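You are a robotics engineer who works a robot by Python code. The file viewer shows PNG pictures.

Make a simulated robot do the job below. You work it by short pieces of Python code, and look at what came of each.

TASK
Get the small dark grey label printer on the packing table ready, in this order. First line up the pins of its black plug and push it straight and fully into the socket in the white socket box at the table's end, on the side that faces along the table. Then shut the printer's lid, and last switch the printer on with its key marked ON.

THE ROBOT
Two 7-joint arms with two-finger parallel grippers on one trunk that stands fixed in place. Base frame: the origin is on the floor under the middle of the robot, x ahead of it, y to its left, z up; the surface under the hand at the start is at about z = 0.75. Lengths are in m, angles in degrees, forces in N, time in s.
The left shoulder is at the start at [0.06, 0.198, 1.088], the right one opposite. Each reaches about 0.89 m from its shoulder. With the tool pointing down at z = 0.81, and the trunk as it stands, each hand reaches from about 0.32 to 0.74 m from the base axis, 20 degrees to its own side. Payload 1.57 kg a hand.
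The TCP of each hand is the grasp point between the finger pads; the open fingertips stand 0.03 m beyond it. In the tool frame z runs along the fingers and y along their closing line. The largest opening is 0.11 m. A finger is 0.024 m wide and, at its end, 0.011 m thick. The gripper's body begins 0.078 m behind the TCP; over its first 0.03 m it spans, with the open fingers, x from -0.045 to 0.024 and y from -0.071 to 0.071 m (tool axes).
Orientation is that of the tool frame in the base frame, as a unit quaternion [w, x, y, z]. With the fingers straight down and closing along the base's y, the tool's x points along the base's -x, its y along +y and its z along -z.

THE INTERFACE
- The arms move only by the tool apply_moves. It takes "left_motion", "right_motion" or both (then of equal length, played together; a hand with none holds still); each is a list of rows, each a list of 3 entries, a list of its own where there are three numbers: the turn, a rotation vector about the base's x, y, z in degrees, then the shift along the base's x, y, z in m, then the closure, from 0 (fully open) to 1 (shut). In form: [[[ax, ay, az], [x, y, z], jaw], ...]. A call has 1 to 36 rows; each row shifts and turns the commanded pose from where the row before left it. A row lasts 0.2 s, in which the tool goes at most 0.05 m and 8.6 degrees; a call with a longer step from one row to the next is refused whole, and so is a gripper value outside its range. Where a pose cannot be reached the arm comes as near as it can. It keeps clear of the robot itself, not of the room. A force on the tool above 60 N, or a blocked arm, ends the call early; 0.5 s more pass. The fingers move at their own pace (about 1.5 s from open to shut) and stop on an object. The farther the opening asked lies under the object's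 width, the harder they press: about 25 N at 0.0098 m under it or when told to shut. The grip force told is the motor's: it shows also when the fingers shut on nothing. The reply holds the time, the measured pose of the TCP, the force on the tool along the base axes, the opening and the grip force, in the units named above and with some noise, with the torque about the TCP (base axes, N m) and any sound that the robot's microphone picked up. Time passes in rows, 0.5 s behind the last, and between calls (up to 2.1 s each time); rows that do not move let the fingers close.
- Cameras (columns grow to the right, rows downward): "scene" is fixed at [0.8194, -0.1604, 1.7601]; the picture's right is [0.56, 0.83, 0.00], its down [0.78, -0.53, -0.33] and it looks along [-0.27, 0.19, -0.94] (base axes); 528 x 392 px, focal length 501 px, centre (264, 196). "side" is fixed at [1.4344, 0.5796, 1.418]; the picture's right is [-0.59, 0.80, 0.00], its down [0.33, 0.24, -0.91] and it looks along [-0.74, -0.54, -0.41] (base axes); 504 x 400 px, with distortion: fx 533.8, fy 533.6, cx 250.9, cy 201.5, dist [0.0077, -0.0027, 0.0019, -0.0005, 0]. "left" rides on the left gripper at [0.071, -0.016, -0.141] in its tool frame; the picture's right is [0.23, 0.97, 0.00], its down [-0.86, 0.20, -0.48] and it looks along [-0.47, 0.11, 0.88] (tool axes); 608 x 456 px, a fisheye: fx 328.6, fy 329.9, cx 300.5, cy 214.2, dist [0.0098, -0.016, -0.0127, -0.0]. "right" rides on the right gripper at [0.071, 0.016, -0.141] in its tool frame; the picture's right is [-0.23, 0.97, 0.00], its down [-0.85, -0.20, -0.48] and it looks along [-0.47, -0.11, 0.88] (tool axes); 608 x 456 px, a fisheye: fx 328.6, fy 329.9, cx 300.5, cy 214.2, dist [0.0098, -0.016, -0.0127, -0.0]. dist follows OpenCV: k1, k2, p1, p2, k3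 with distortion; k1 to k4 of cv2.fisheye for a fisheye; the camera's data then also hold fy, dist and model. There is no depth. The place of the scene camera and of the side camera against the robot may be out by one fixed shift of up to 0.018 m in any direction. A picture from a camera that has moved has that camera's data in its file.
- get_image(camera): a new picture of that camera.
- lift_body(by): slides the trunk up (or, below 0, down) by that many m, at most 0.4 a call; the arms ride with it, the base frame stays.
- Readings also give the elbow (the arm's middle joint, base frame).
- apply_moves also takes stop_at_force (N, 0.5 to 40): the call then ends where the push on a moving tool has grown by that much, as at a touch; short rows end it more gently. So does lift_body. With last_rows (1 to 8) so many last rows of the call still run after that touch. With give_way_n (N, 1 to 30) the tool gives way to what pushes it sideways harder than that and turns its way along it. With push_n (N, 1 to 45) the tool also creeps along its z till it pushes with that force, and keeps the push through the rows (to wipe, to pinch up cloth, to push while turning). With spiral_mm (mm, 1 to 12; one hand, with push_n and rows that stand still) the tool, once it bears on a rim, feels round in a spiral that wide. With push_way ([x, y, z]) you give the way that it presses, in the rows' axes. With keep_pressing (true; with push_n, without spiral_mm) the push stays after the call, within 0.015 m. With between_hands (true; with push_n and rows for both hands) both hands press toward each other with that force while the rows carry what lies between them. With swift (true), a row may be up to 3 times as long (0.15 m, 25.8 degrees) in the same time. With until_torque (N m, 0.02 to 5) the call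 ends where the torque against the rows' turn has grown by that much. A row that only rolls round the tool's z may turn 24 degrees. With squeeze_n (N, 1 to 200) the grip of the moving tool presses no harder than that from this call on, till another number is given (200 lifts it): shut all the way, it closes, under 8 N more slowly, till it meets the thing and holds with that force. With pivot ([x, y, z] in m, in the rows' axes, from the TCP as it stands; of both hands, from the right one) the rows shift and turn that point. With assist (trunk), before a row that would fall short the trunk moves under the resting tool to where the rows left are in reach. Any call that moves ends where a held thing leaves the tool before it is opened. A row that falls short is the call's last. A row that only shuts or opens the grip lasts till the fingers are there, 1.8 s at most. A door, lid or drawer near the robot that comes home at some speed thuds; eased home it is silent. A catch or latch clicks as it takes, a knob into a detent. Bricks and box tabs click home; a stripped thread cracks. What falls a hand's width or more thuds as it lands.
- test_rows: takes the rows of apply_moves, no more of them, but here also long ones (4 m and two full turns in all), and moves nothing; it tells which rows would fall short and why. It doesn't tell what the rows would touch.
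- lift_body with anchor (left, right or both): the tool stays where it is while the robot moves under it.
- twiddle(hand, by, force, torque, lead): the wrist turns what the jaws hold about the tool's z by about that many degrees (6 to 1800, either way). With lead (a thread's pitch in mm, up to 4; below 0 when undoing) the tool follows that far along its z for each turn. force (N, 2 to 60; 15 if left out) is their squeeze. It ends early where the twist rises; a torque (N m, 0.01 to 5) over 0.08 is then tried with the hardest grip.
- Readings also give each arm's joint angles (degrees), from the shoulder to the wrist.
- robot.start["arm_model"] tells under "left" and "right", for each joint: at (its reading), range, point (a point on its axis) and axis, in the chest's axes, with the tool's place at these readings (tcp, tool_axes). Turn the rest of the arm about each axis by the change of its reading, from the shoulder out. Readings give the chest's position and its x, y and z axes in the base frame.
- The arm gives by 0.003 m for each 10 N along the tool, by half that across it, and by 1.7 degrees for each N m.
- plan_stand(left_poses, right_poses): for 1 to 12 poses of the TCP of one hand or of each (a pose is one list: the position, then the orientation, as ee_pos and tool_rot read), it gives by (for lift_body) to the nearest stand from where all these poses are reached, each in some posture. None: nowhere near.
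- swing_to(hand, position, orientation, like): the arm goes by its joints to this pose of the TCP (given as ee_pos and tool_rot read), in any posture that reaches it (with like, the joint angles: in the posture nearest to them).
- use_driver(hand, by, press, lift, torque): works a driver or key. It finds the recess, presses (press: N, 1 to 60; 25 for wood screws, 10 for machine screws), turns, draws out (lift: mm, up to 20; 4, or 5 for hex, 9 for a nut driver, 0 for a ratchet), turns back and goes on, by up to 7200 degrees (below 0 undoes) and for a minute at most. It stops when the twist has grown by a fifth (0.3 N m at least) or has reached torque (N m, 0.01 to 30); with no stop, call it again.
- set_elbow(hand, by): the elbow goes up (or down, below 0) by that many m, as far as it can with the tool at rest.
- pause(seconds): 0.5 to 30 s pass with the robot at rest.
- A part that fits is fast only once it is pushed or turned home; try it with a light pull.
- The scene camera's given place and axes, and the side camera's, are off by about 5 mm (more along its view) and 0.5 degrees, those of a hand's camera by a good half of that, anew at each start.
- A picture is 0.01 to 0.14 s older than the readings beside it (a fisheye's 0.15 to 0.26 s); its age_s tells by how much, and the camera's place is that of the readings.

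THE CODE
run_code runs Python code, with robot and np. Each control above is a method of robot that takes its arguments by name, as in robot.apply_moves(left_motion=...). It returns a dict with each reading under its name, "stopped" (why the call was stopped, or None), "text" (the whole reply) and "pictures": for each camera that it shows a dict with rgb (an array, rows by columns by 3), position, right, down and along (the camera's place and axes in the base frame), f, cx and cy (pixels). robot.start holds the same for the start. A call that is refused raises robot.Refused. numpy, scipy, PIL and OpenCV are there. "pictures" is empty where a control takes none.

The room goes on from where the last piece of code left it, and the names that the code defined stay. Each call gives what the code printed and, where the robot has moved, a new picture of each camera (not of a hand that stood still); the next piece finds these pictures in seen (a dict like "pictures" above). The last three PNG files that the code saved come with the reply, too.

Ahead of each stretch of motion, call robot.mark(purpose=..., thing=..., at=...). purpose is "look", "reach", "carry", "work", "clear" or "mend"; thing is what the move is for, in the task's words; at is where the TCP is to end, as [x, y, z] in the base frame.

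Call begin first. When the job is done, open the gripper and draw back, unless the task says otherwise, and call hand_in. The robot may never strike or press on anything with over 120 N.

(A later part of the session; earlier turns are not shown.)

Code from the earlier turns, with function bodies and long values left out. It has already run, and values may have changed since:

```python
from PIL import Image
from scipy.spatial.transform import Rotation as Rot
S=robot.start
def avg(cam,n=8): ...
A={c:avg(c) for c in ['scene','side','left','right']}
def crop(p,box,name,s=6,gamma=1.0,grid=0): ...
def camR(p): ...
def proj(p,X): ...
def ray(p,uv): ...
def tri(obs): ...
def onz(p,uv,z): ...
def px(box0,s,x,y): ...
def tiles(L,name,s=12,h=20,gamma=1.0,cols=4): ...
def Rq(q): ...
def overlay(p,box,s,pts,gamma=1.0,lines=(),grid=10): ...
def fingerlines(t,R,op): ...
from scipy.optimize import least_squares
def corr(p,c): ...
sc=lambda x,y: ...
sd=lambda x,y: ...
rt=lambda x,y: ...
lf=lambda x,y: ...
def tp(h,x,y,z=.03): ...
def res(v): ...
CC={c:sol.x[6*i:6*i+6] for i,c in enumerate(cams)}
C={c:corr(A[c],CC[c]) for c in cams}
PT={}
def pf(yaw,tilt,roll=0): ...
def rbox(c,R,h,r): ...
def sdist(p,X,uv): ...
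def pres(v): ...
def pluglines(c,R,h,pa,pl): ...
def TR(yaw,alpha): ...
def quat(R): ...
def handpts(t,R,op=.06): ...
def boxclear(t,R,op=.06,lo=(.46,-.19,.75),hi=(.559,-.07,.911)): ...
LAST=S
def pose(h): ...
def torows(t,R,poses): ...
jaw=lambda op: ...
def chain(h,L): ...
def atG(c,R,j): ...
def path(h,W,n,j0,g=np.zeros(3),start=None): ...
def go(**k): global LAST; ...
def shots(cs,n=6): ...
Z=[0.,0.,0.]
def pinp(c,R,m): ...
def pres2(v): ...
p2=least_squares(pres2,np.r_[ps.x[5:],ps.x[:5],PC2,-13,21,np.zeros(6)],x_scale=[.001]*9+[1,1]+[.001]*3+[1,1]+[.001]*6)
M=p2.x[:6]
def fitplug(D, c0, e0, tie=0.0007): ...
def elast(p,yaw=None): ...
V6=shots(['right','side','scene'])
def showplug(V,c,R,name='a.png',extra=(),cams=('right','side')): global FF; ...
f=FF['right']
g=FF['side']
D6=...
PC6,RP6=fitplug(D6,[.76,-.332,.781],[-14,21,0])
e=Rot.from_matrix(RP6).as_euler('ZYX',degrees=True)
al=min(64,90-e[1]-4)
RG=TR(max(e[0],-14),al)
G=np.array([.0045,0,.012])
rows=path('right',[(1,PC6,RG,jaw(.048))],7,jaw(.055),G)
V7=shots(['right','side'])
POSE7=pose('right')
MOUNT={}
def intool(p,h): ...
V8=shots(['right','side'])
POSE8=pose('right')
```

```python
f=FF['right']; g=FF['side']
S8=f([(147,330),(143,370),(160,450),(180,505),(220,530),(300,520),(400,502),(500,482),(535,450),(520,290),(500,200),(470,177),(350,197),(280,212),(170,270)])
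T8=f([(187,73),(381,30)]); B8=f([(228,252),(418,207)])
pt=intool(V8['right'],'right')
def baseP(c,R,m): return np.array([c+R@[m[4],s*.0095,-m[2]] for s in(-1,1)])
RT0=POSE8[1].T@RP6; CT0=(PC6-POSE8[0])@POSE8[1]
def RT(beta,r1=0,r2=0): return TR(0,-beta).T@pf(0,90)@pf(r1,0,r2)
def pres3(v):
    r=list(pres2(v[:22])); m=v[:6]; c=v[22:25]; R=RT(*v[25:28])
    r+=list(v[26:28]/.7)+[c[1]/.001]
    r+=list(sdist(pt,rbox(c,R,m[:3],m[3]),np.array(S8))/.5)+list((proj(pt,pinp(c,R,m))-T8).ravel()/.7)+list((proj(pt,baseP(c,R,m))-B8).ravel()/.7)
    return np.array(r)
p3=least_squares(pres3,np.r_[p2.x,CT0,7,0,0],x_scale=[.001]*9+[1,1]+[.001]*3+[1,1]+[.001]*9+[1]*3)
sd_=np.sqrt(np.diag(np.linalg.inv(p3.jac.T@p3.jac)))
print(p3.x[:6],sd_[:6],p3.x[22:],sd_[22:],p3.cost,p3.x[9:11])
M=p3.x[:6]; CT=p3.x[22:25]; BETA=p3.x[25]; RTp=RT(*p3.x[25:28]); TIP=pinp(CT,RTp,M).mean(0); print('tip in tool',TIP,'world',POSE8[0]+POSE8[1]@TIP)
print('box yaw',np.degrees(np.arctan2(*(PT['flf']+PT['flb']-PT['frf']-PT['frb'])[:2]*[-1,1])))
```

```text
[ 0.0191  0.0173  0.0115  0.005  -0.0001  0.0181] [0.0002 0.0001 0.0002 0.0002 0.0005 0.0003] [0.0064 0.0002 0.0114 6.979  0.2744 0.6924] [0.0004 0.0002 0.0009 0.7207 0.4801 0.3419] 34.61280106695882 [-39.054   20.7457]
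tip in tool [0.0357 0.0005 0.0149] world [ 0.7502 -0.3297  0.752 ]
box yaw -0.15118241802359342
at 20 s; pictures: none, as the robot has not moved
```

```python
RS=TR(0,-BETA); SOCK=np.array([.5585,-.1294,.8503])
t,R=pose('right'); c=t+R@CT
cend=SOCK+[.012,0,0]+RS@(CT-TIP)
rows=path('right',[(.22,c+[-.012,.008,.035],TR(-10,50),1),(.6,np.array([.685,-.235,.848]),TR(-5,15),1),(.88,cend+[.02,-.012,0],TR(-.6,-3),1),(1,cend,RS,1)],20,1,CT)
r=robot.test_rows(right_motion=rows+[[Z,[-.03,0,0],1]]); print(r['text'])
if 'every row' in r['text']:
    robot.mark(purpose='carry',thing='black plug',at=list(map(float,cend-RS@CT)))
    go(right_motion=rows)
    V9=shots(['right','side','scene','left']); POSE9=pose('right')
    t,R=POSE9; print('tip',t+R@TIP)
    ex=[[SOCK+[0,s*.0095+.003*np.cos(a),.003*np.sin(a)] for a in np.linspace(0,6.3,14)] for s in(-1,1)]
    showplug(V9,t+R@CT,R@RTp,'b.png',extra=ex)
```

```text
max step 6.7 0.028 box clearance 0.031
every row is in reach
time_s: 24.1
left_ee_pos: [0.5055, 0.1726, 1.1035]
left_tool_rot: [0.0, 0.0, 1.0, 0.0]
left_force: [0.1, -0.5, 0.6]
left_torque: [0.0, 0.01, 0.01]
left_opening: 0.1099
left_finger_force: 0.0
left_joint angles: [-48.8, 21.5, -44.2, 87.9, -5.2, 78.5, 7.4]
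left_elbow: [0.1701, 0.2113, 1.3804]
right_ee_pos: [0.6071, -0.1298, 0.8612]
right_tool_rot: [-0.059, 0.003, 0.998, -0.001]
right_force: [0.2, 0.1, -1.1]
right_torque: [-0.07, 0.0, 0.0]
right_opening: 0.0356
right_finger_force: 24.5
right_joint angles: [-9.5, 56.3, -4.4, 66.6, -16.7, 67.3, 16.1]
right_elbow: [0.3322, -0.2018, 1.2347]
right joints allow a turn about the tool's z of: [180.0, -200.0]
trunk travel left (down, up): [-0.536, 0.054]
chest position: [0.0028, -0.0002, 1.0887]
chest axes: [[1.0, 0.0, -0.0021], [0.0, 1.0, 0.0], [0.0021, 0.0, 1.0]]
tip [ 0.5699 -0.1291  0.8506]
at 24 s; pictures: scene, right, side, b.png
```

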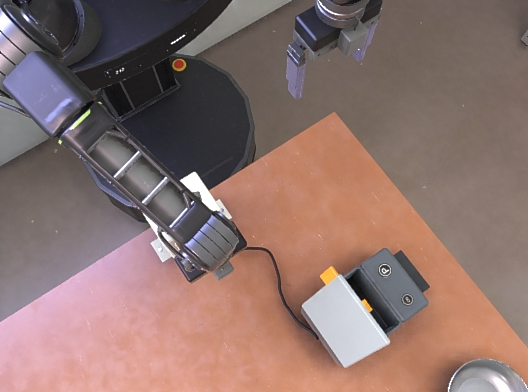

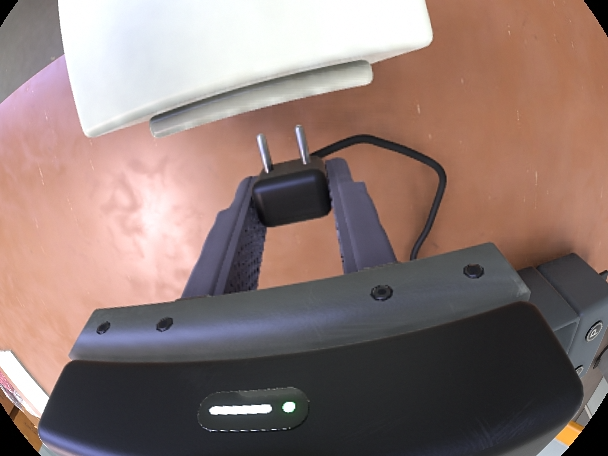

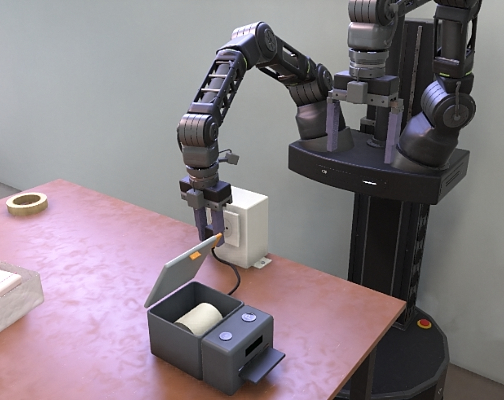

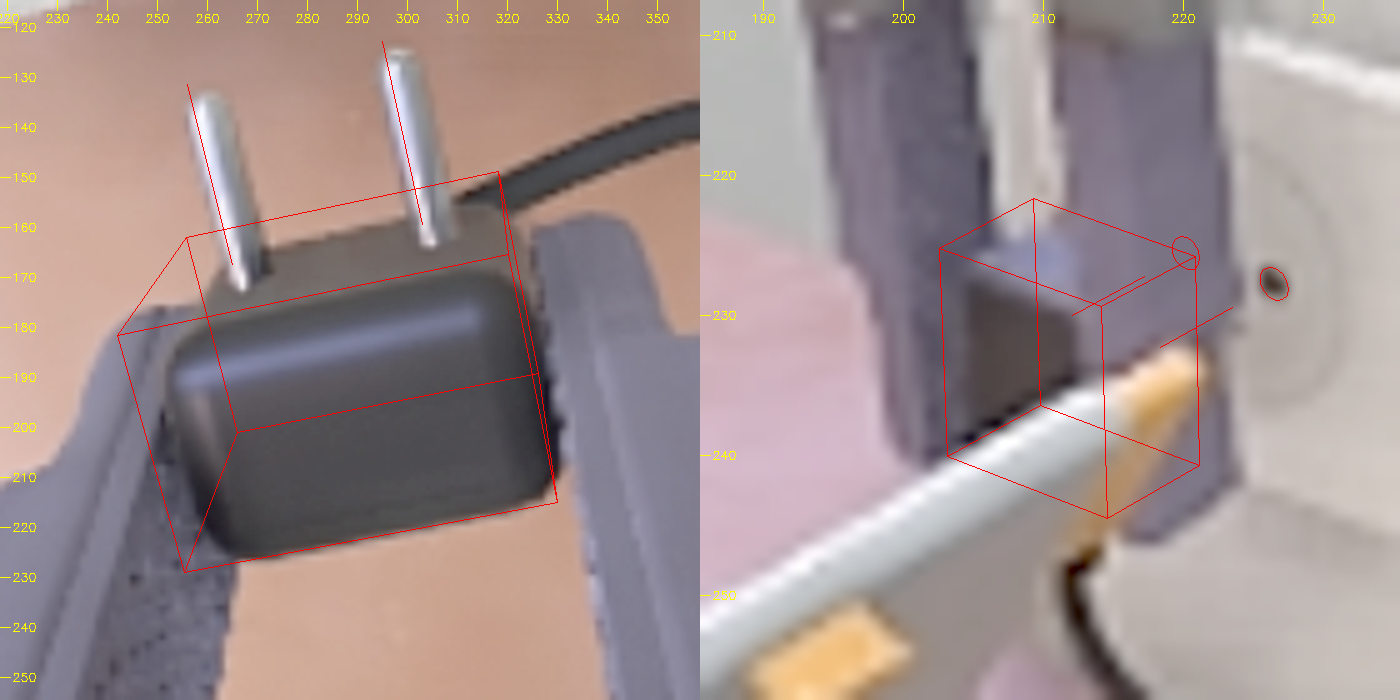

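```python
sc=lambda x,y:(C['scene'],px((130,160),8,x,y)); sd=lambda x,y:(C['side'],px((190,175),9,x,y))
for n,o in dict(ptl=[sc(683,497),sd(434,360)],ptr=[sc(372,688),sd(181,287)],pbl=[sc(712,584),sd(437,650)]).items(): print(n,*tri(o))
def world(p,h,t,R):
    q=intool(p,h); q['position']=t+R@q['position']
    for k in('right','down','along'): q[k]=R@q[k]
    return q
pw=world(V9['right'],'right',*POSE9); print(pw['position'],V9['right']['position'],pw['along'],V9['right']['along'])
ln_=lambda a,b:list(np.linspace(a,b,20))
L=[ln_(SOCK+[0,-.04,.04],SOCK+[0,.04,.04])]+[ln_(SOCK+[0,s*.04,.04],SOCK+[-.009,s*.04,.04]) for s in(-1,1)]+[ln_(SOCK+[-.009,-.06,.06],SOCK+[-.009,.06,.06])]+[ln_(SOCK+[-.009,s*.06,.06],SOCK+[-.09,s*.06,.06]) for s in(-1,1)]
L+=pluglines(t+R@CT,R@RTp,M[:3],M[4],M[5])+ex
Image.fromarray(overlay(pw,(50,0,450,240),4,[],1.3,L,20)).save('a.png')
Image.fromarray(np.hstack([overlay(V9['left'],(50,95,120,165),11,[],.6,l) for l in (L,[])])).save('c.png')
```

```text
ptl [ 0.5571 -0.0893  0.8922] [array([ 0.1, -0.7]), array([-0.6,  0.2])]
ptr [ 0.5562 -0.1713  0.8903] [array([-0. ,  0.3]), array([ 0.2, -0.1])]
pbl [ 0.5557 -0.0895  0.8087] [array([ 0.1, -0.4]), array([-0.3,  0.1])]
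[ 0.5535 -0.1101  1.0056] [ 0.5553 -0.1092  1.0055] [ 0.3582 -0.1113 -0.927 ] [ 0.3598 -0.1101 -0.9265]
at 24 s; pictures: a.png, c.png
```

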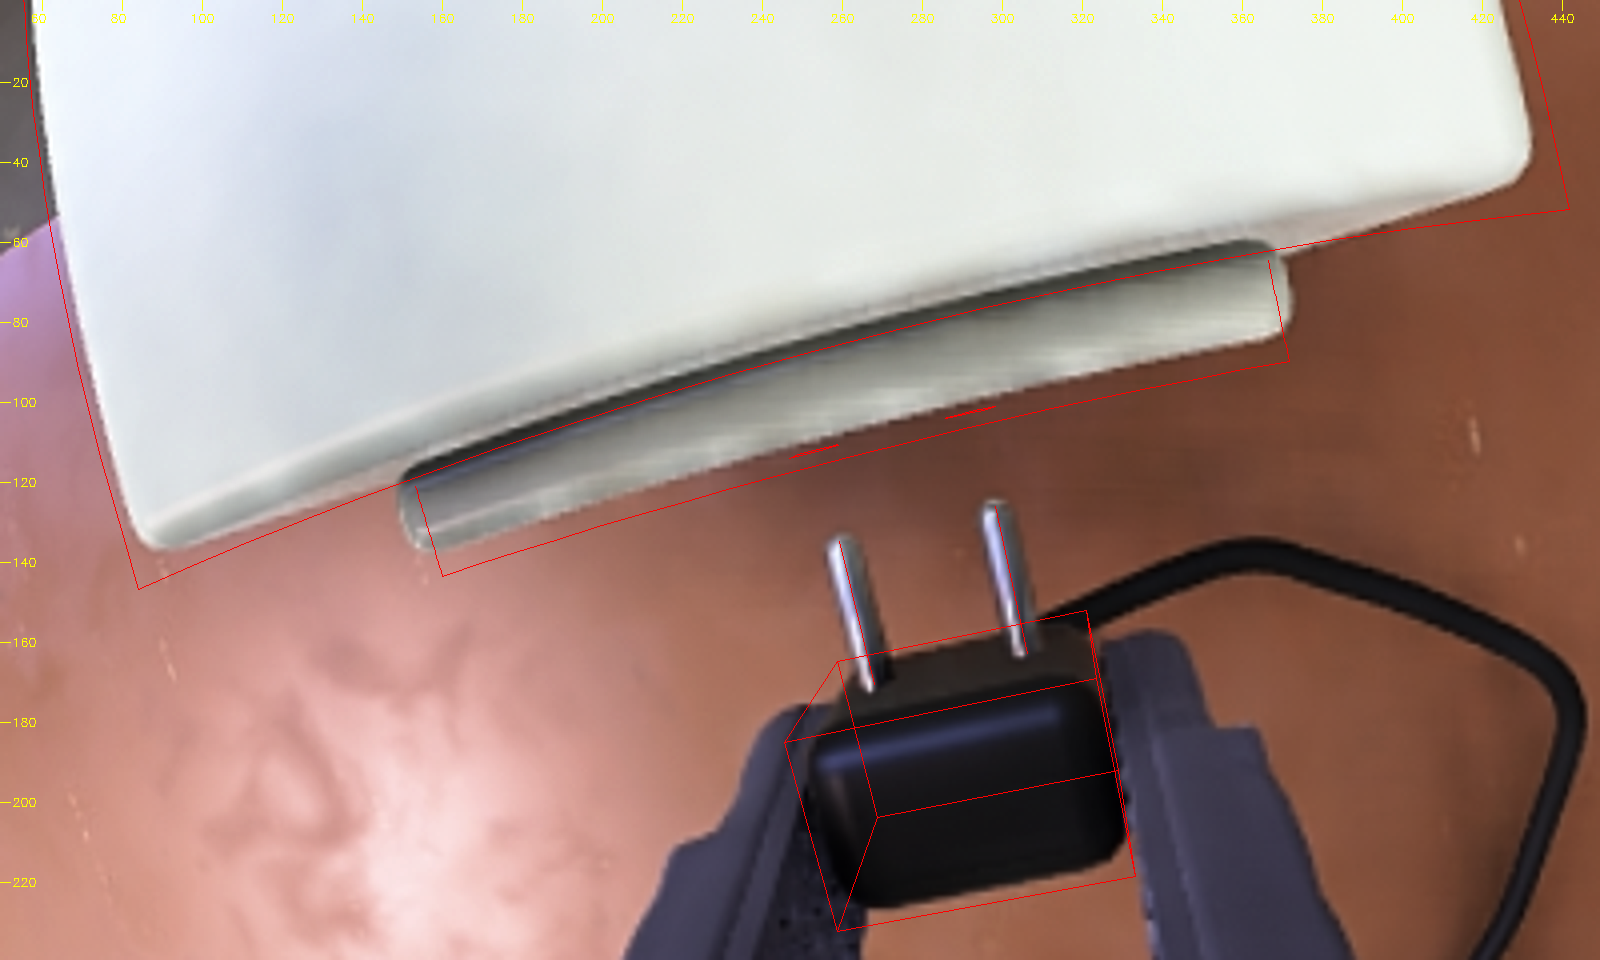

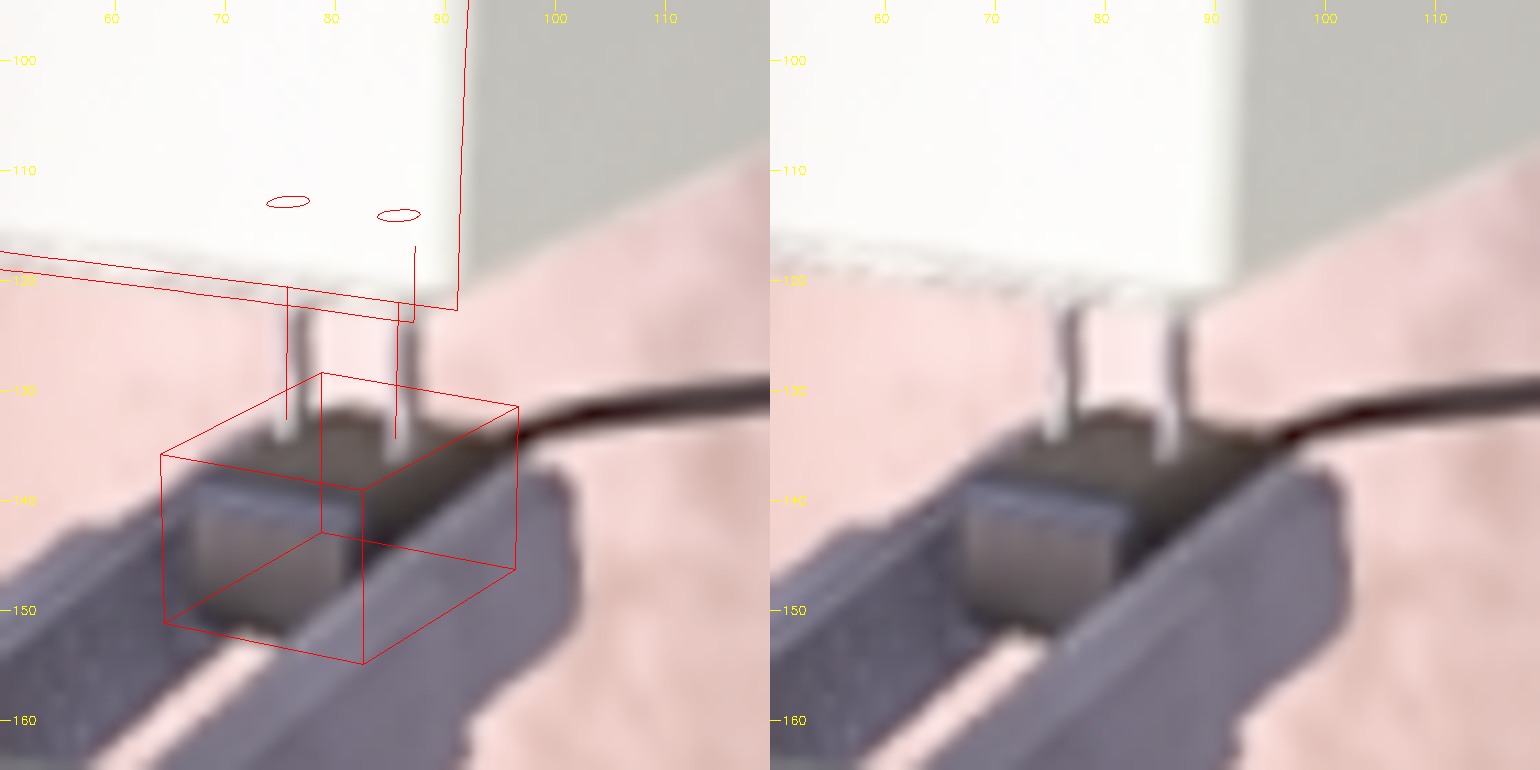

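```python
robot.mark(purpose='work',thing='black plug into the socket',at=list(map(float,SOCK+[-.018,0,0]-RS@TIP)))
rows=[[[0,0,.1],[-.004,-.0003,-.0001],1]]*2+[[Z,[-.003,0,0],1]]*9
go(right_motion=rows,stop_at_force=10)
t,R=pose('right'); print('tip',t+R@TIP)
V10=shots(['right','side','left']); POSE10=pose('right')
def checkplug(V,name):
    pt=intool(V['right'],'right')
    a=overlay(pt,(200,100,380,240),5,[],.7,pluglines(CT,RTp,M[:3],M[4],M[5])); b=crop(V['side'],(195,205,245,255),None,14,.7,10)
    Image.fromarray(np.hstack([a,b])).save(name)
checkplug(V10,'d.png')
```

```text
time_s: 26.3
left_ee_pos: [0.5052, 0.1726, 1.1035]
left_tool_rot: [0.0, 0.0, 1.0, 0.0]
left_force: [0.2, -0.4, 0.4]
left_torque: [-0.01, -0.04, -0.04]
left_opening: 0.1099
left_finger_force: 0.0
left_joint angles: [-48.7, 21.6, -44.2, 87.8, -5.2, 78.5, 7.3]
left_elbow: [0.1719, 0.2121, 1.3786]
right_ee_pos: [0.5879, -0.1304, 0.8639]
right_tool_rot: [-0.06, -0.001, 0.998, -0.001]
right_force: [-3.5, -0.5, 2.4]
right_torque: [-0.01, 0.17, -0.01]
right_opening: 0.0356
right_finger_force: 24.9
right_joint angles: [-10.1, 52.7, -4.6, 73.1, -17.0, 64.9, 16.8]
right_elbow: [0.3205, -0.2119, 1.251]
right joints allow a turn about the tool's z of: [190.0, -210.0]
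trunk travel left (down, up): [-0.537, 0.053]
chest position: [0.002, 0.0001, 1.0884]
chest axes: [[1.0, -0.0002, -0.0016], [0.0002, 1.0, -0.0001], [0.0016, 0.0001, 1.0]]
stopped in row 8 (right hand): the force on the tool changed by as much as was asked; the commanded pose now lies on the row's line, as far along as the tool got
tip [ 0.5506 -0.13    0.8534]
at 26 s; pictures: scene, right, side, d.png
```

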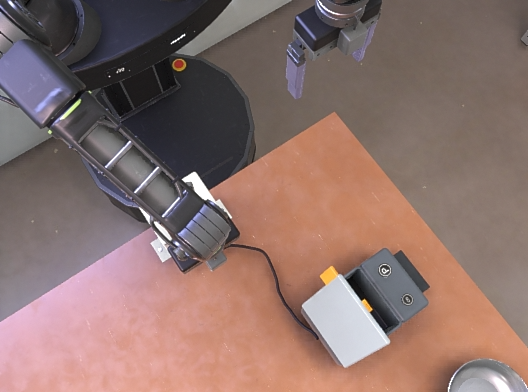

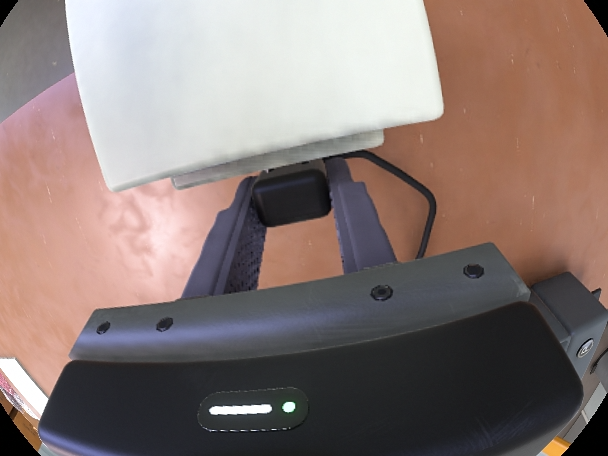

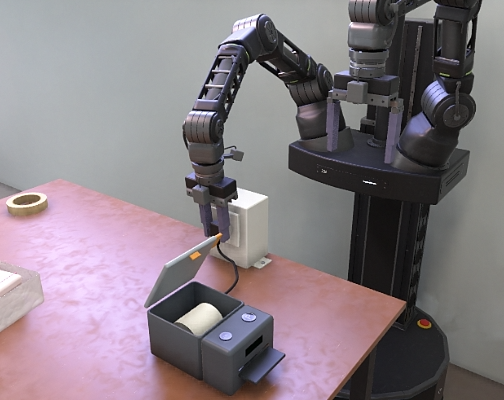

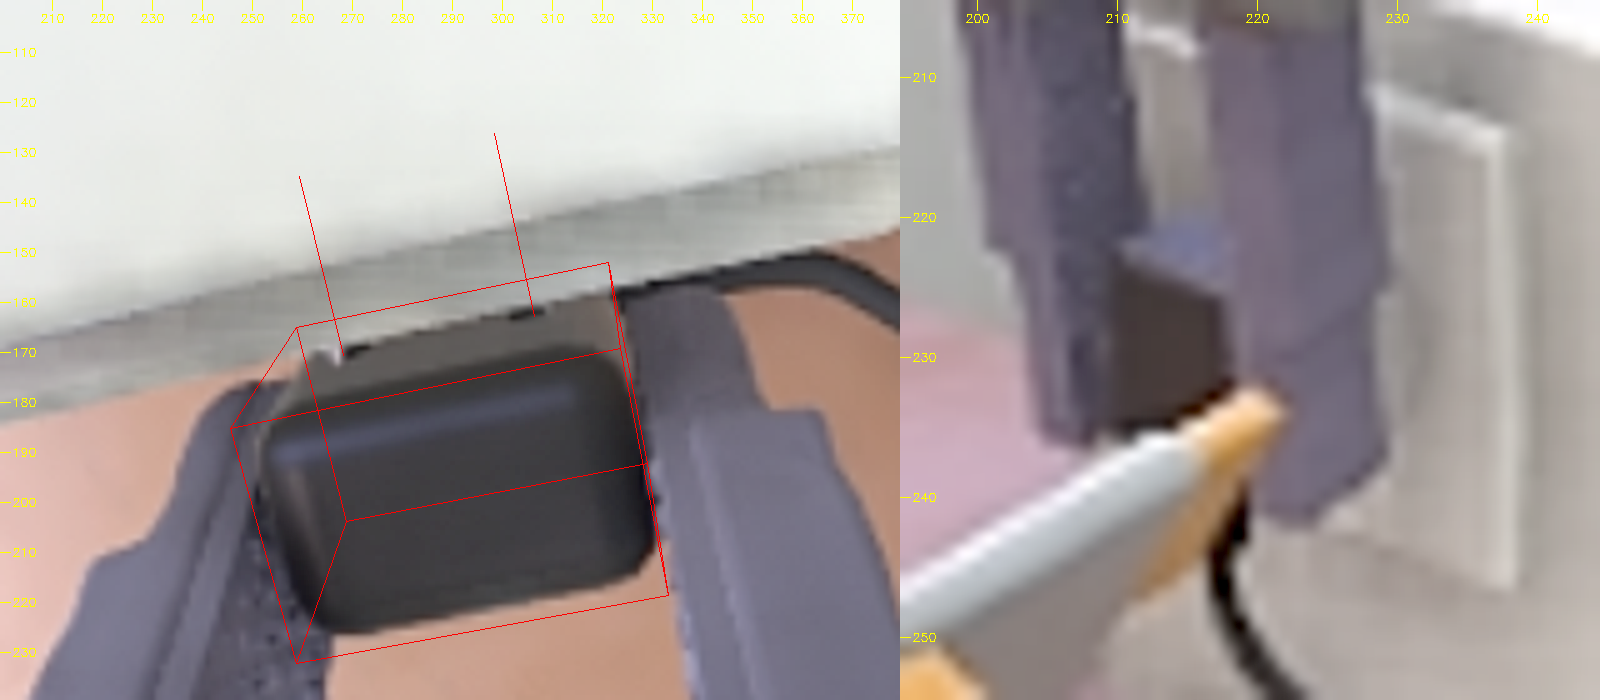

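```python
rows=[[Z,[-.002,0,.0003],1]]*2+[[Z,[-.002,0,0],1]]*4+[[Z,[-.001,0,0],1]]*7
go(right_motion=rows,stop_at_force=38)
t,R=pose('right'); print('tip',t+R@TIP)
V11=shots(['right','side','left']); POSE11=pose('right')
checkplug(V11,'e.png')
```

```text
time_s: 29.4
left_ee_pos: [0.5056, 0.1728, 1.1028]
left_tool_rot: [-0.001, 0.0, 1.0, 0.0]
left_force: [1.1, 0.0, 0.5]
left_torque: [-0.01, 0.02, 0.05]
left_opening: 0.1099
left_finger_force: 0.0
left_joint angles: [-49.0, 21.2, -44.3, 88.2, -5.5, 78.5, 7.6]
left_elbow: [0.1683, 0.2145, 1.3807]
right_ee_pos: [0.5783, -0.1303, 0.8641]
right_tool_rot: [-0.052, 0.001, 0.999, 0.0]
right_force: [20.0, -0.6, -0.4]
right_torque: [0.02, -0.11, 0.02]
right_opening: 0.0356
right_finger_force: 24.9
right_joint angles: [-10.6, 49.7, -4.9, 78.4, -17.5, 61.7, 17.9]
right_elbow: [0.3143, -0.2155, 1.2647]
right joints allow a turn about the tool's z of: [190.0, -210.0]
trunk travel left (down, up): [-0.537, 0.053]
chest position: [0.004, 0.0002, 1.0878]
chest axes: [[1.0, -0.0001, -0.004], [0.0001, 1.0, -0.0001], [0.004, 0.0001, 1.0]]
heard: snap
tip [ 0.5412 -0.1297  0.853 ]
at 29 s; pictures: scene, right, side, e.png
```

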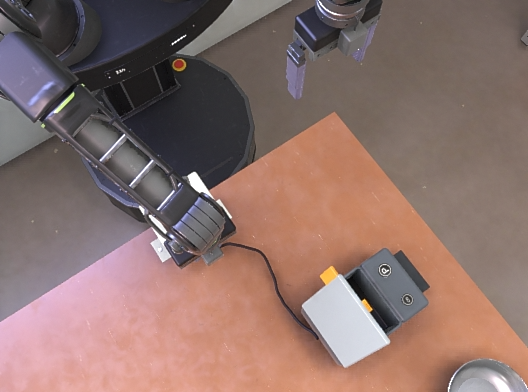

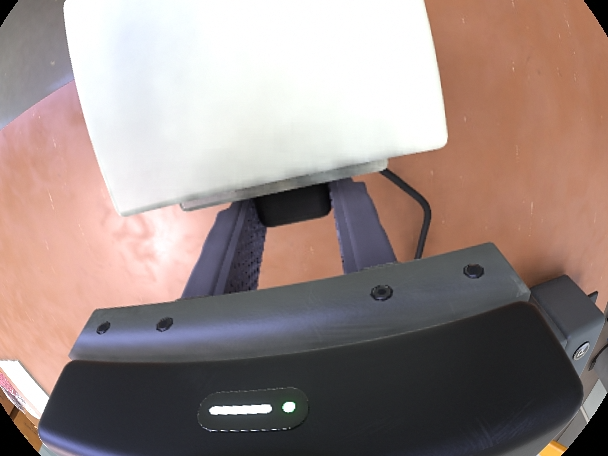

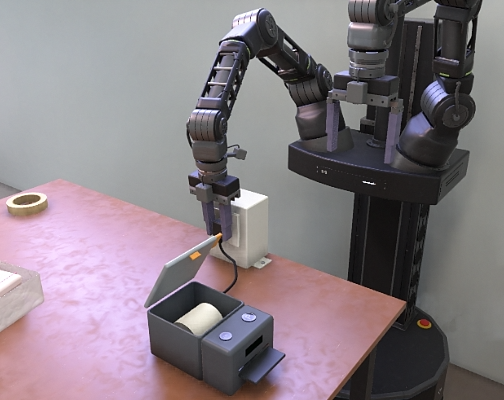

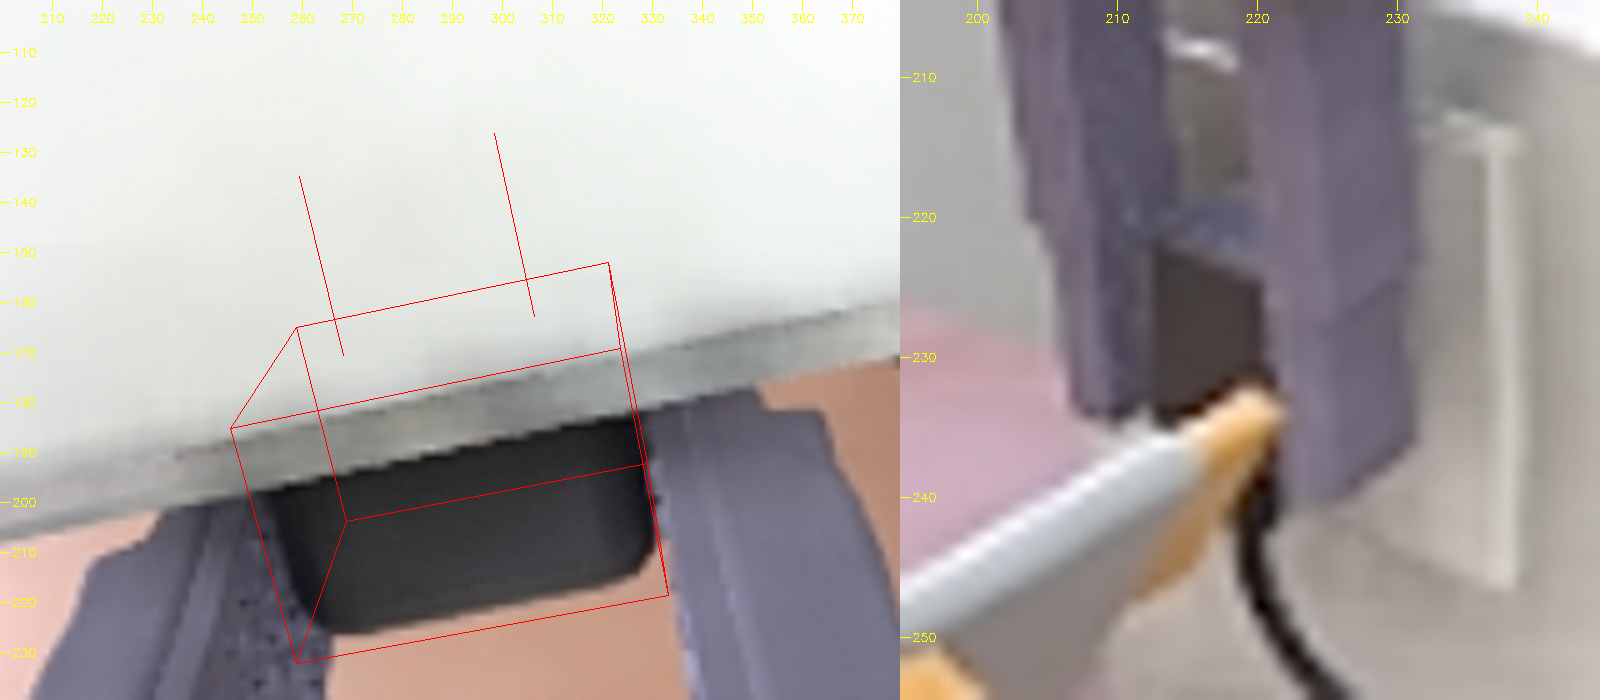

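```python
def plate_x(V,POSE,pts,z=.8925):
    pw=world(V['right'],'right',*POSE); return [onz(pw,q,z) for q in pts]
print('before',plate_x(V9,POSE9,[px((50,0),4,600,503),px((50,0),4,860,428),px((50,0),4,1150,360)],.8915))
print('mid',plate_x(V10,POSE10,[px((200,100),5,50,413),px((200,100),5,450,326),px((200,100),5,880,233)]),baseP(CT,RTp,M)@POSE10[1].T+POSE10[0])
print('now',plate_x(V11,POSE11,[px((200,100),5,50,535),px((200,100),5,450,449),px((200,100),5,850,365)]),baseP(CT,RTp,M)@POSE11[1].T+POSE11[0])
Image.fromarray(np.hstack([crop(V['left'],(55,105,110,160),None,10,.6,10) for V in (V9,V10,V11)])).save('f.png')
for V in (V9,V10,V11): print(V['left']['position'],V['left']['along'])
```

```text
before [array([ 0.5564, -0.1514,  0.8915]), array([ 0.5562, -0.1268,  0.8915]), array([ 0.5561, -0.1014,  0.8915])]
mid [array([ 0.5591, -0.1556,  0.8925]), array([ 0.5595, -0.1244,  0.8925]), array([ 0.5591, -0.0926,  0.8925])] [[ 0.5686 -0.1397  0.8534]
 [ 0.5688 -0.1207  0.8534]]
now [array([ 0.5583, -0.1585,  0.8925]), array([ 0.5585, -0.1264,  0.8925]), array([ 0.5584, -0.0962,  0.8925])] [[ 0.5591 -0.1395  0.8532]
 [ 0.5594 -0.1205  0.8533]]
[0.4365 0.1544 1.2417] [ 0.466   0.1095 -0.878 ]
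[0.4363 0.1544 1.2417] [ 0.4661  0.1094 -0.8779]
[0.4359 0.1538 1.2417] [ 0.4634  0.1114 -0.8791]
at 29 s; pictures: f.png
```

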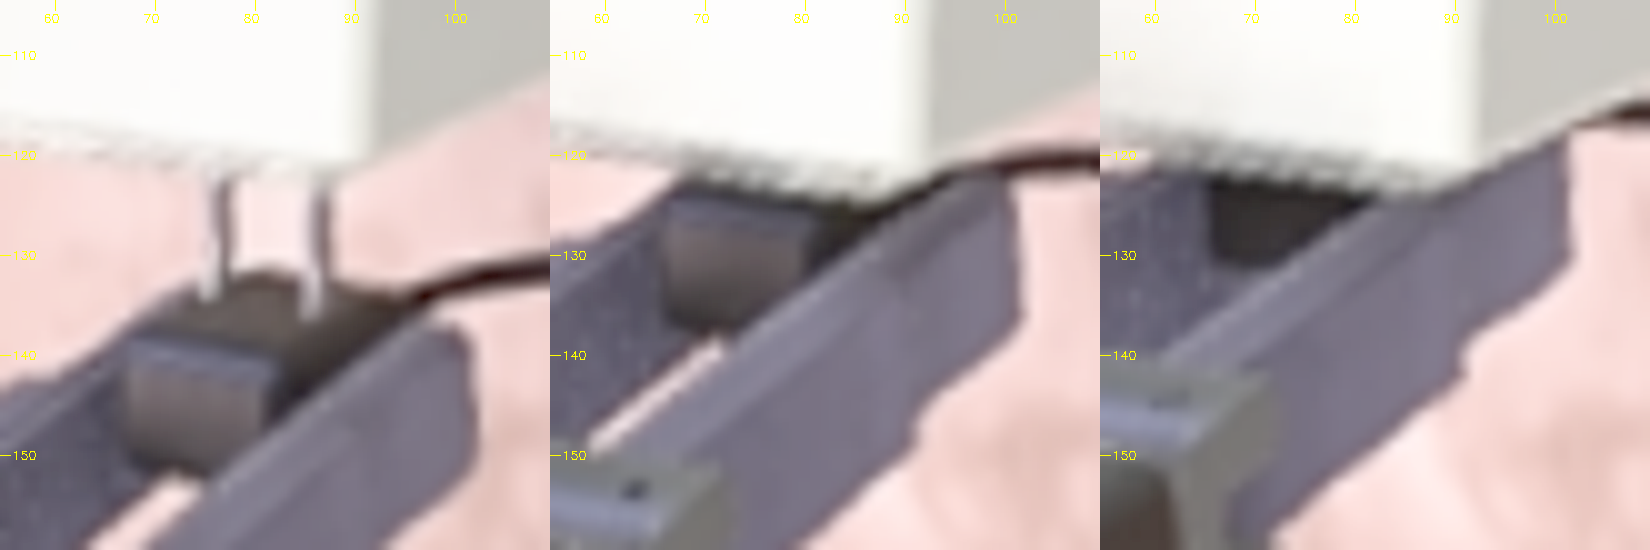

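```python
go(right_motion=[[Z,[.003,0,0],1]]*3+[[Z,Z,1]]*3)
t,R=pose('right'); print('tip',t+R@TIP)
V12=shots(['right','side','left']); POSE12=pose('right')
checkplug(V12,'g.png')
```

```text
time_s: 30.6
left_ee_pos: [0.5057, 0.1715, 1.1042]
left_tool_rot: [0.0, 0.0, 1.0, 0.0]
left_force: [0.8, 0.2, 0.3]
left_mean force: [0.32, 0.01, 0.22]
left_torque: [0.02, 0.01, -0.04]
left_opening: 0.1099
left_finger_force: 0.1
left_joint angles: [-48.6, 21.7, -44.2, 87.8, -5.2, 78.5, 7.3]
left_elbow: [0.1721, 0.2134, 1.3786]
right_ee_pos: [0.5788, -0.1297, 0.8627]
right_tool_rot: [-0.064, -0.001, 0.998, -0.001]
right_force: [-3.8, -0.7, 3.8]
right_mean force: [-3.41, -1.88, 3.62]
right_torque: [-0.03, 0.16, -0.04]
right_opening: 0.0356
right_finger_force: 24.7
right_joint angles: [-10.3, 51.5, -4.7, 75.5, -17.0, 64.1, 17.2]
right_elbow: [0.3185, -0.2132, 1.2581]
right joints allow a turn about the tool's z of: [190.0, -210.0]
trunk travel left (down, up): [-0.537, 0.053]
chest position: [0.0014, -0.0004, 1.0897]
chest axes: [[1.0, -0.0001, -0.0015], [0.0001, 1.0, 0.0], [0.0015, 0.0, 1.0]]
tip [ 0.5414 -0.1293  0.8525]
at 31 s; pictures: scene, side, g.png
```

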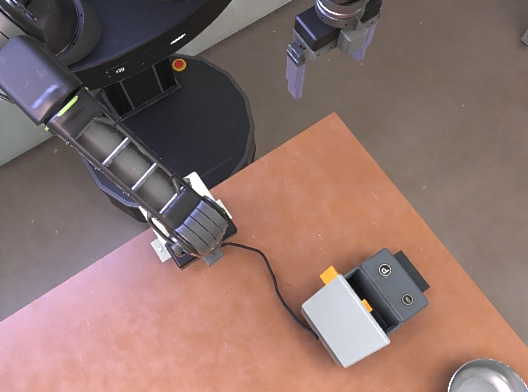

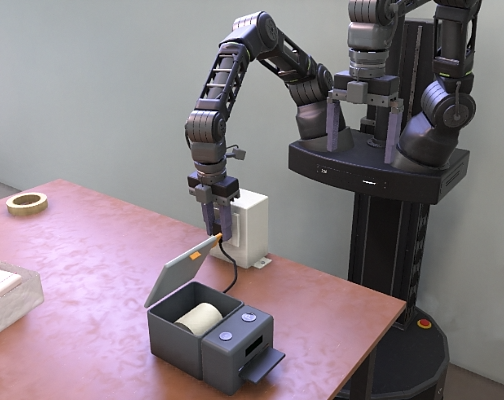

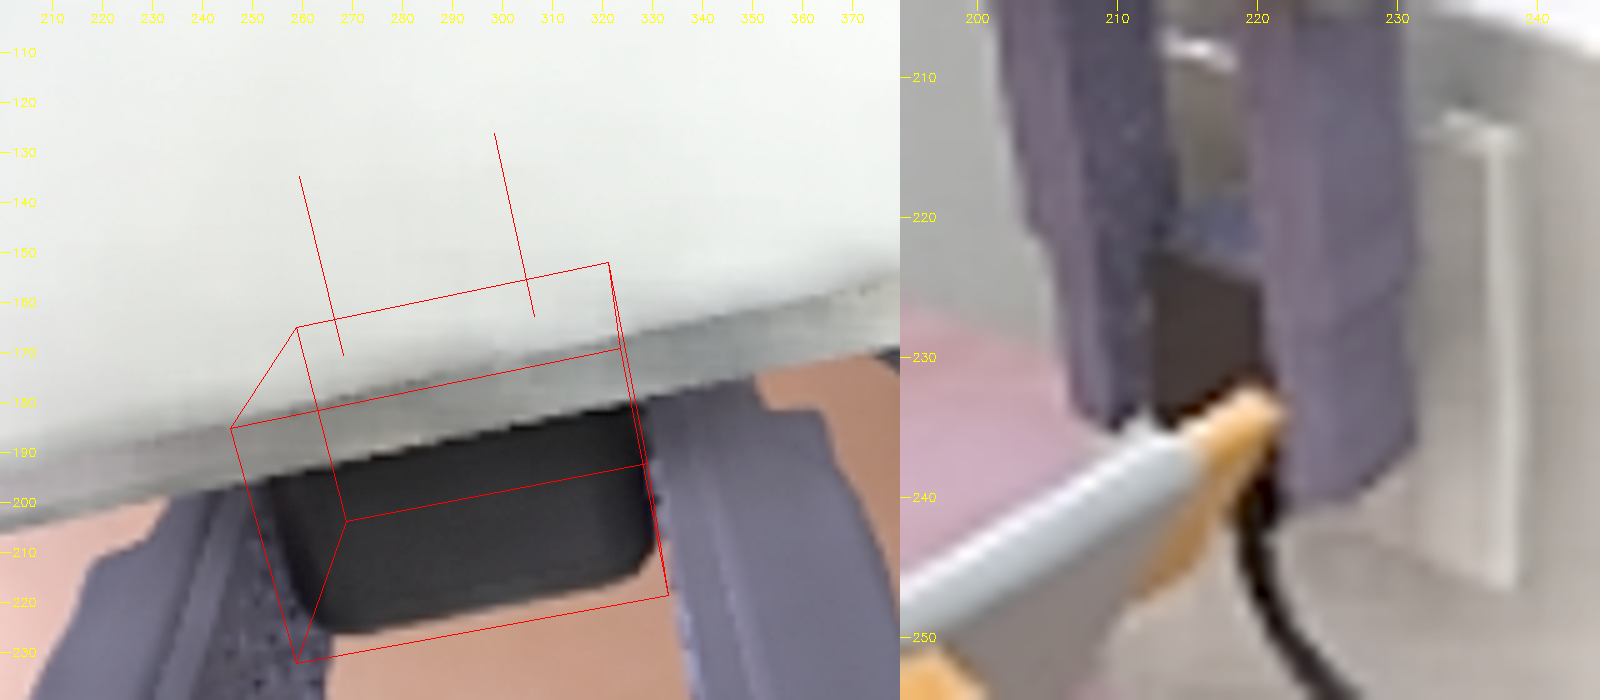

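```python
sc=lambda x,y:(C['scene'],px((290,235),7,x,y)); sd=lambda x,y:(C['side'],px((100,220),5,x,y))
LP={}
for n,o in dict(hfar=[sc(388,932),sd(222,430)],ffar=[sc(695,752),sd(326,218)],fnear=[sc(345,275),sd(572,76)],latch=[sc(577,522),sd(465,197)],latch2=[sc(522,446),sd(503,172)],tab=[sc(292,214),sd(606,64)],bfar=[sc(965,475),sd(647,660)],bnear=[sc(668,95),sd(860,482)],mfar=[sc(780,625),sd(495,588)],mnear=[sc(480,218),sd(717,412)]).items():
    LP[n],e=tri(o); print(n,LP[n],e)
print(onz(*sc(83,495),LP['hfar'][2]))
a=crop(A['scene'],(370,255,420,315),None,16,1); 
Image.fromarray(a).rotate(-124,Image.BICUBIC,expand=True).save('a.png')
```

```text
hfar [ 0.8914 -0.0424  0.8536] [array([ 0. , -0.5]), array([-0.4,  0.1])]
ffar [0.8913 0.0209 0.9633] [array([-0. ,  0.5]), array([ 0.5, -0.1])]
fnear [0.7649 0.0206 0.9628] [array([-0.1,  0.9]), array([ 0.7, -0.2])]
latch [0.8382 0.0332 0.9507] [array([-0. ,  0.5]), array([ 0.4, -0.1])]
latch2 [0.818  0.0331 0.9513] [array([-0.1,  0.7]), array([ 0.6, -0.1])]
tab [0.746  0.0201 0.9595] [array([-0.1,  0.5]), array([ 0.4, -0.1])]
bfar [0.8878 0.1491 0.8432] [array([ 0. , -0.1]), array([-0.1,  0. ])]
bnear [0.7664 0.1491 0.8411] [array([-0. ,  0.1]), array([ 0.1, -0. ])]
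mfar [0.8899 0.0858 0.8433] [array([ 0. , -0.2]), array([-0.2,  0. ])]
mnear [0.7652 0.0857 0.8442] [array([-0.1,  0.6]), array([ 0.5, -0.2])]
[ 0.7643 -0.0432  0.8536]
at 31 s; pictures: a.png
```

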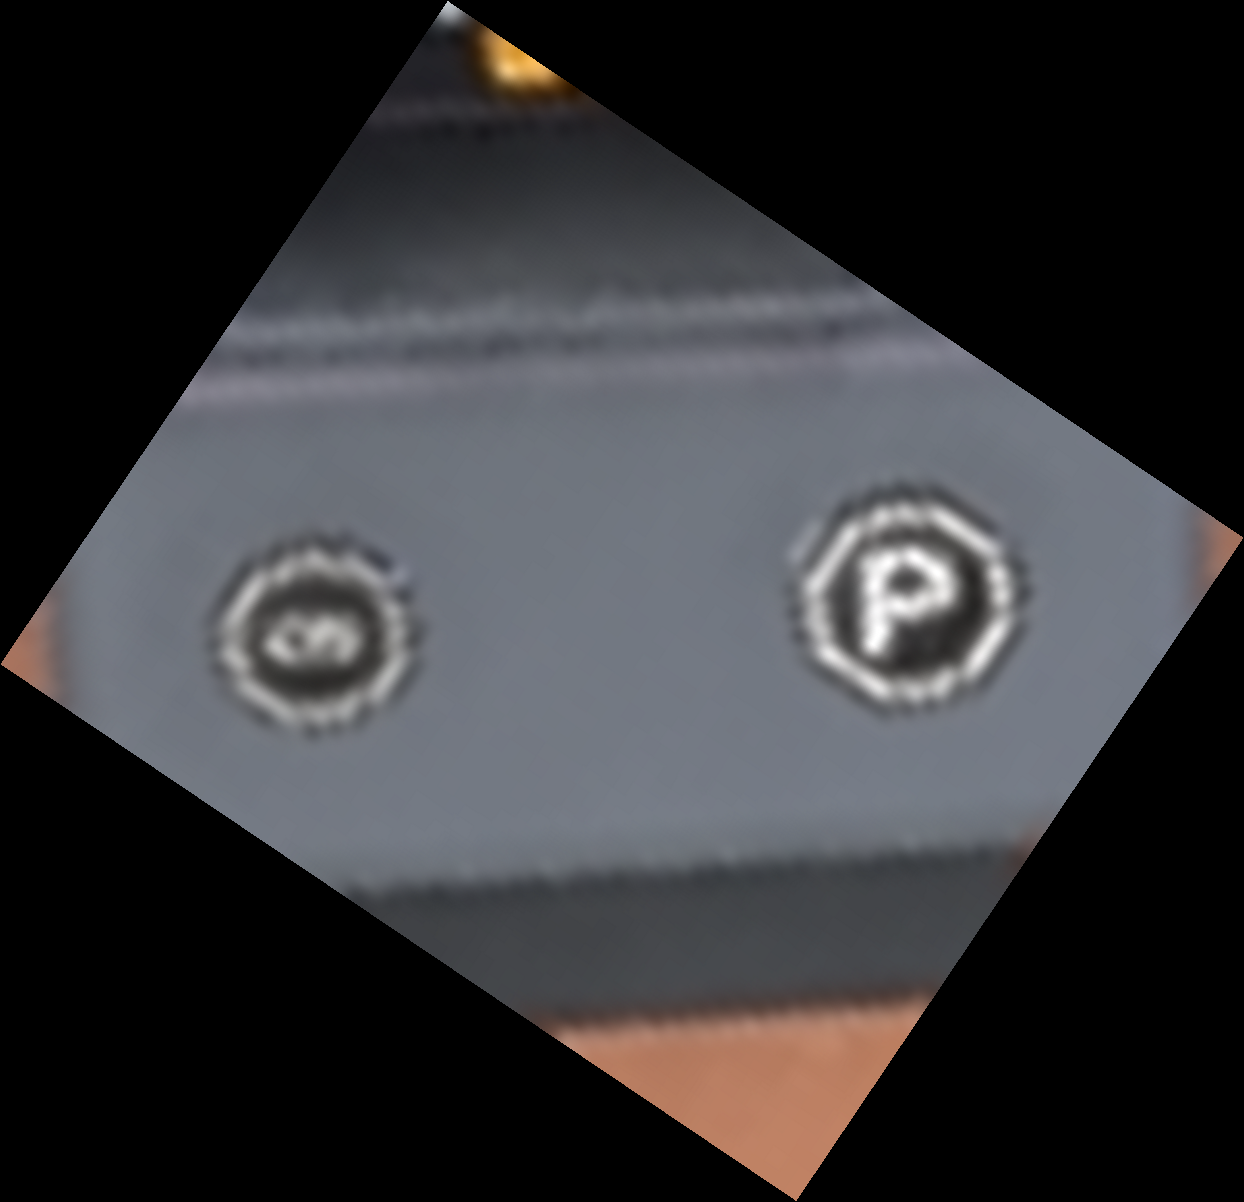

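```python
H=np.array([.815,-.039,.849]); RL=TR(16,46)
CORN=np.array([[x,y,.029] for x in(-.011,.011) for y in(-.009,.009)])
def lidpose(th,off=0,r=.102):
    a=np.radians(th); n=np.array([0,-np.sin(a),np.cos(a)]); e=np.array([0,np.cos(a),np.sin(a)])
    cw=CORN@RL.T; k=RL@[.011,.009,.029]
    t=H+e*r+n*(.006+off)-k
    return t+n*((k@n)-(cw@n).min())
t,R=pose('right')
pre=lidpose(60,.022); print(pre,lidpose(0))
jo=jaw(.055)
rows=path('right',[(.25,t+[.04,0,.045],TR(1,0),jo),(.7,np.array([.735,-.075,.97]),TR(11,31),.9),(1,pre,RL,1)],16,jo)
arc=torows(pre,RL,[(lidpose(a),RL,1) for a in (60,45,30,15,0,-4)])
r=robot.test_rows(right_motion=rows+arc); print(r['text'])
if 'every row' in r['text']:
    robot.mark(purpose='clear',thing='black plug',at=list(map(float,t)))
    go(right_motion=[[Z,Z,jo]])
    robot.mark(purpose='reach',thing="printer's lid",at=list(map(float,pre)))
    go(right_motion=rows)
    V13=shots(['right','side','scene','left'])
    cS=np.array([.5585+M[2],-.1294,.851])
    L=pluglines(cS,pf(0,90),M[:3],M[4],M[5])
    Image.fromarray(np.vstack([np.hstack([overlay(V13['side'],(200,210,245,250),12,[],.7,l),overlay(V13['scene'],(180,222,225,262),12,[],.7,l),overlay(V13['left'],(58,105,103,145),12,[],.7,l)]) for l in (L,[])])).save('b.png')
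```

```text
[ 0.8048 -0.0245  0.9794] [0.8048 0.0507 0.8831]
max step 7.0 0.029 box clearance 0.006
every row is in reach
time_s: 32.2
left_ee_pos: [0.5058, 0.1716, 1.1043]
left_tool_rot: [0.0, 0.0, 1.0, 0.0]
left_force: [0.2, 0.5, 0.5]
left_mean force: [-0.01, -0.16, 0.27]
left_torque: [-0.01, 0.01, 0.04]
left_opening: 0.1099
left_finger_force: 0.1
left_joint angles: [-48.7, 21.5, -44.2, 87.9, -5.3, 78.5, 7.4]
left_elbow: [0.1705, 0.213, 1.3783]
right_ee_pos: [0.5784, -0.1297, 0.863]
right_tool_rot: [-0.065, 0.001, 0.998, -0.001]
right_force: [-0.4, -0.2, -0.7]
right_mean force: [0.08, -0.53, -0.44]
right_torque: [0.03, 0.0, 0.02]
right_opening: 0.0554
right_finger_force: 0.1
right_joint angles: [-10.3, 51.3, -4.7, 75.7, -17.0, 64.2, 17.2]
right_elbow: [0.3154, -0.211, 1.2581]
right joints allow a turn about the tool's z of: [190.0, -210.0]
trunk travel left (down, up): [-0.537, 0.053]
chest position: [0.0027, 0.0001, 1.0895]
chest axes: [[1.0, 0.0001, -0.0021], [-0.0001, 1.0, -0.0001], [0.0021, 0.0001, 1.0]]
time_s: 35.9
left_ee_pos: [0.5059, 0.1717, 1.1042]
left_tool_rot: [0.0, 0.0, 1.0, 0.0]
left_force: [-0.5, -0.3, 0.4]
left_torque: [0.03, -0.03, 0.02]
left_opening: 0.1099
left_finger_force: 0.0
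left_joint angles: [-48.8, 21.5, -44.2, 88.0, -5.3, 78.5, 7.4]
left_elbow: [0.1705, 0.213, 1.3783]
right_ee_pos: [0.8053, -0.0239, 0.9766]
right_tool_rot: [0.392, -0.127, 0.91, 0.054]
right_force: [0.0, -0.8, 0.8]
right_torque: [0.02, -0.05, 0.0]
right_opening: 0.0001
right_finger_force: 18.1
right_joint angles: [-15.9, 57.0, -4.3, 61.6, -28.0, 20.9, 13.4]
right_elbow: [0.3281, -0.1774, 1.2422]
right joints allow a turn about the tool's z of: [210.0, -200.0]
trunk travel left (down, up): [-0.537, 0.053]
chest position: [0.0028, 0.0003, 1.0895]
chest axes: [[1.0, 0.0, -0.0022], [0.0, 1.0, -0.0003], [0.0022, 0.0003, 1.0]]
at 36 s; pictures: scene, right, side, b.png
```

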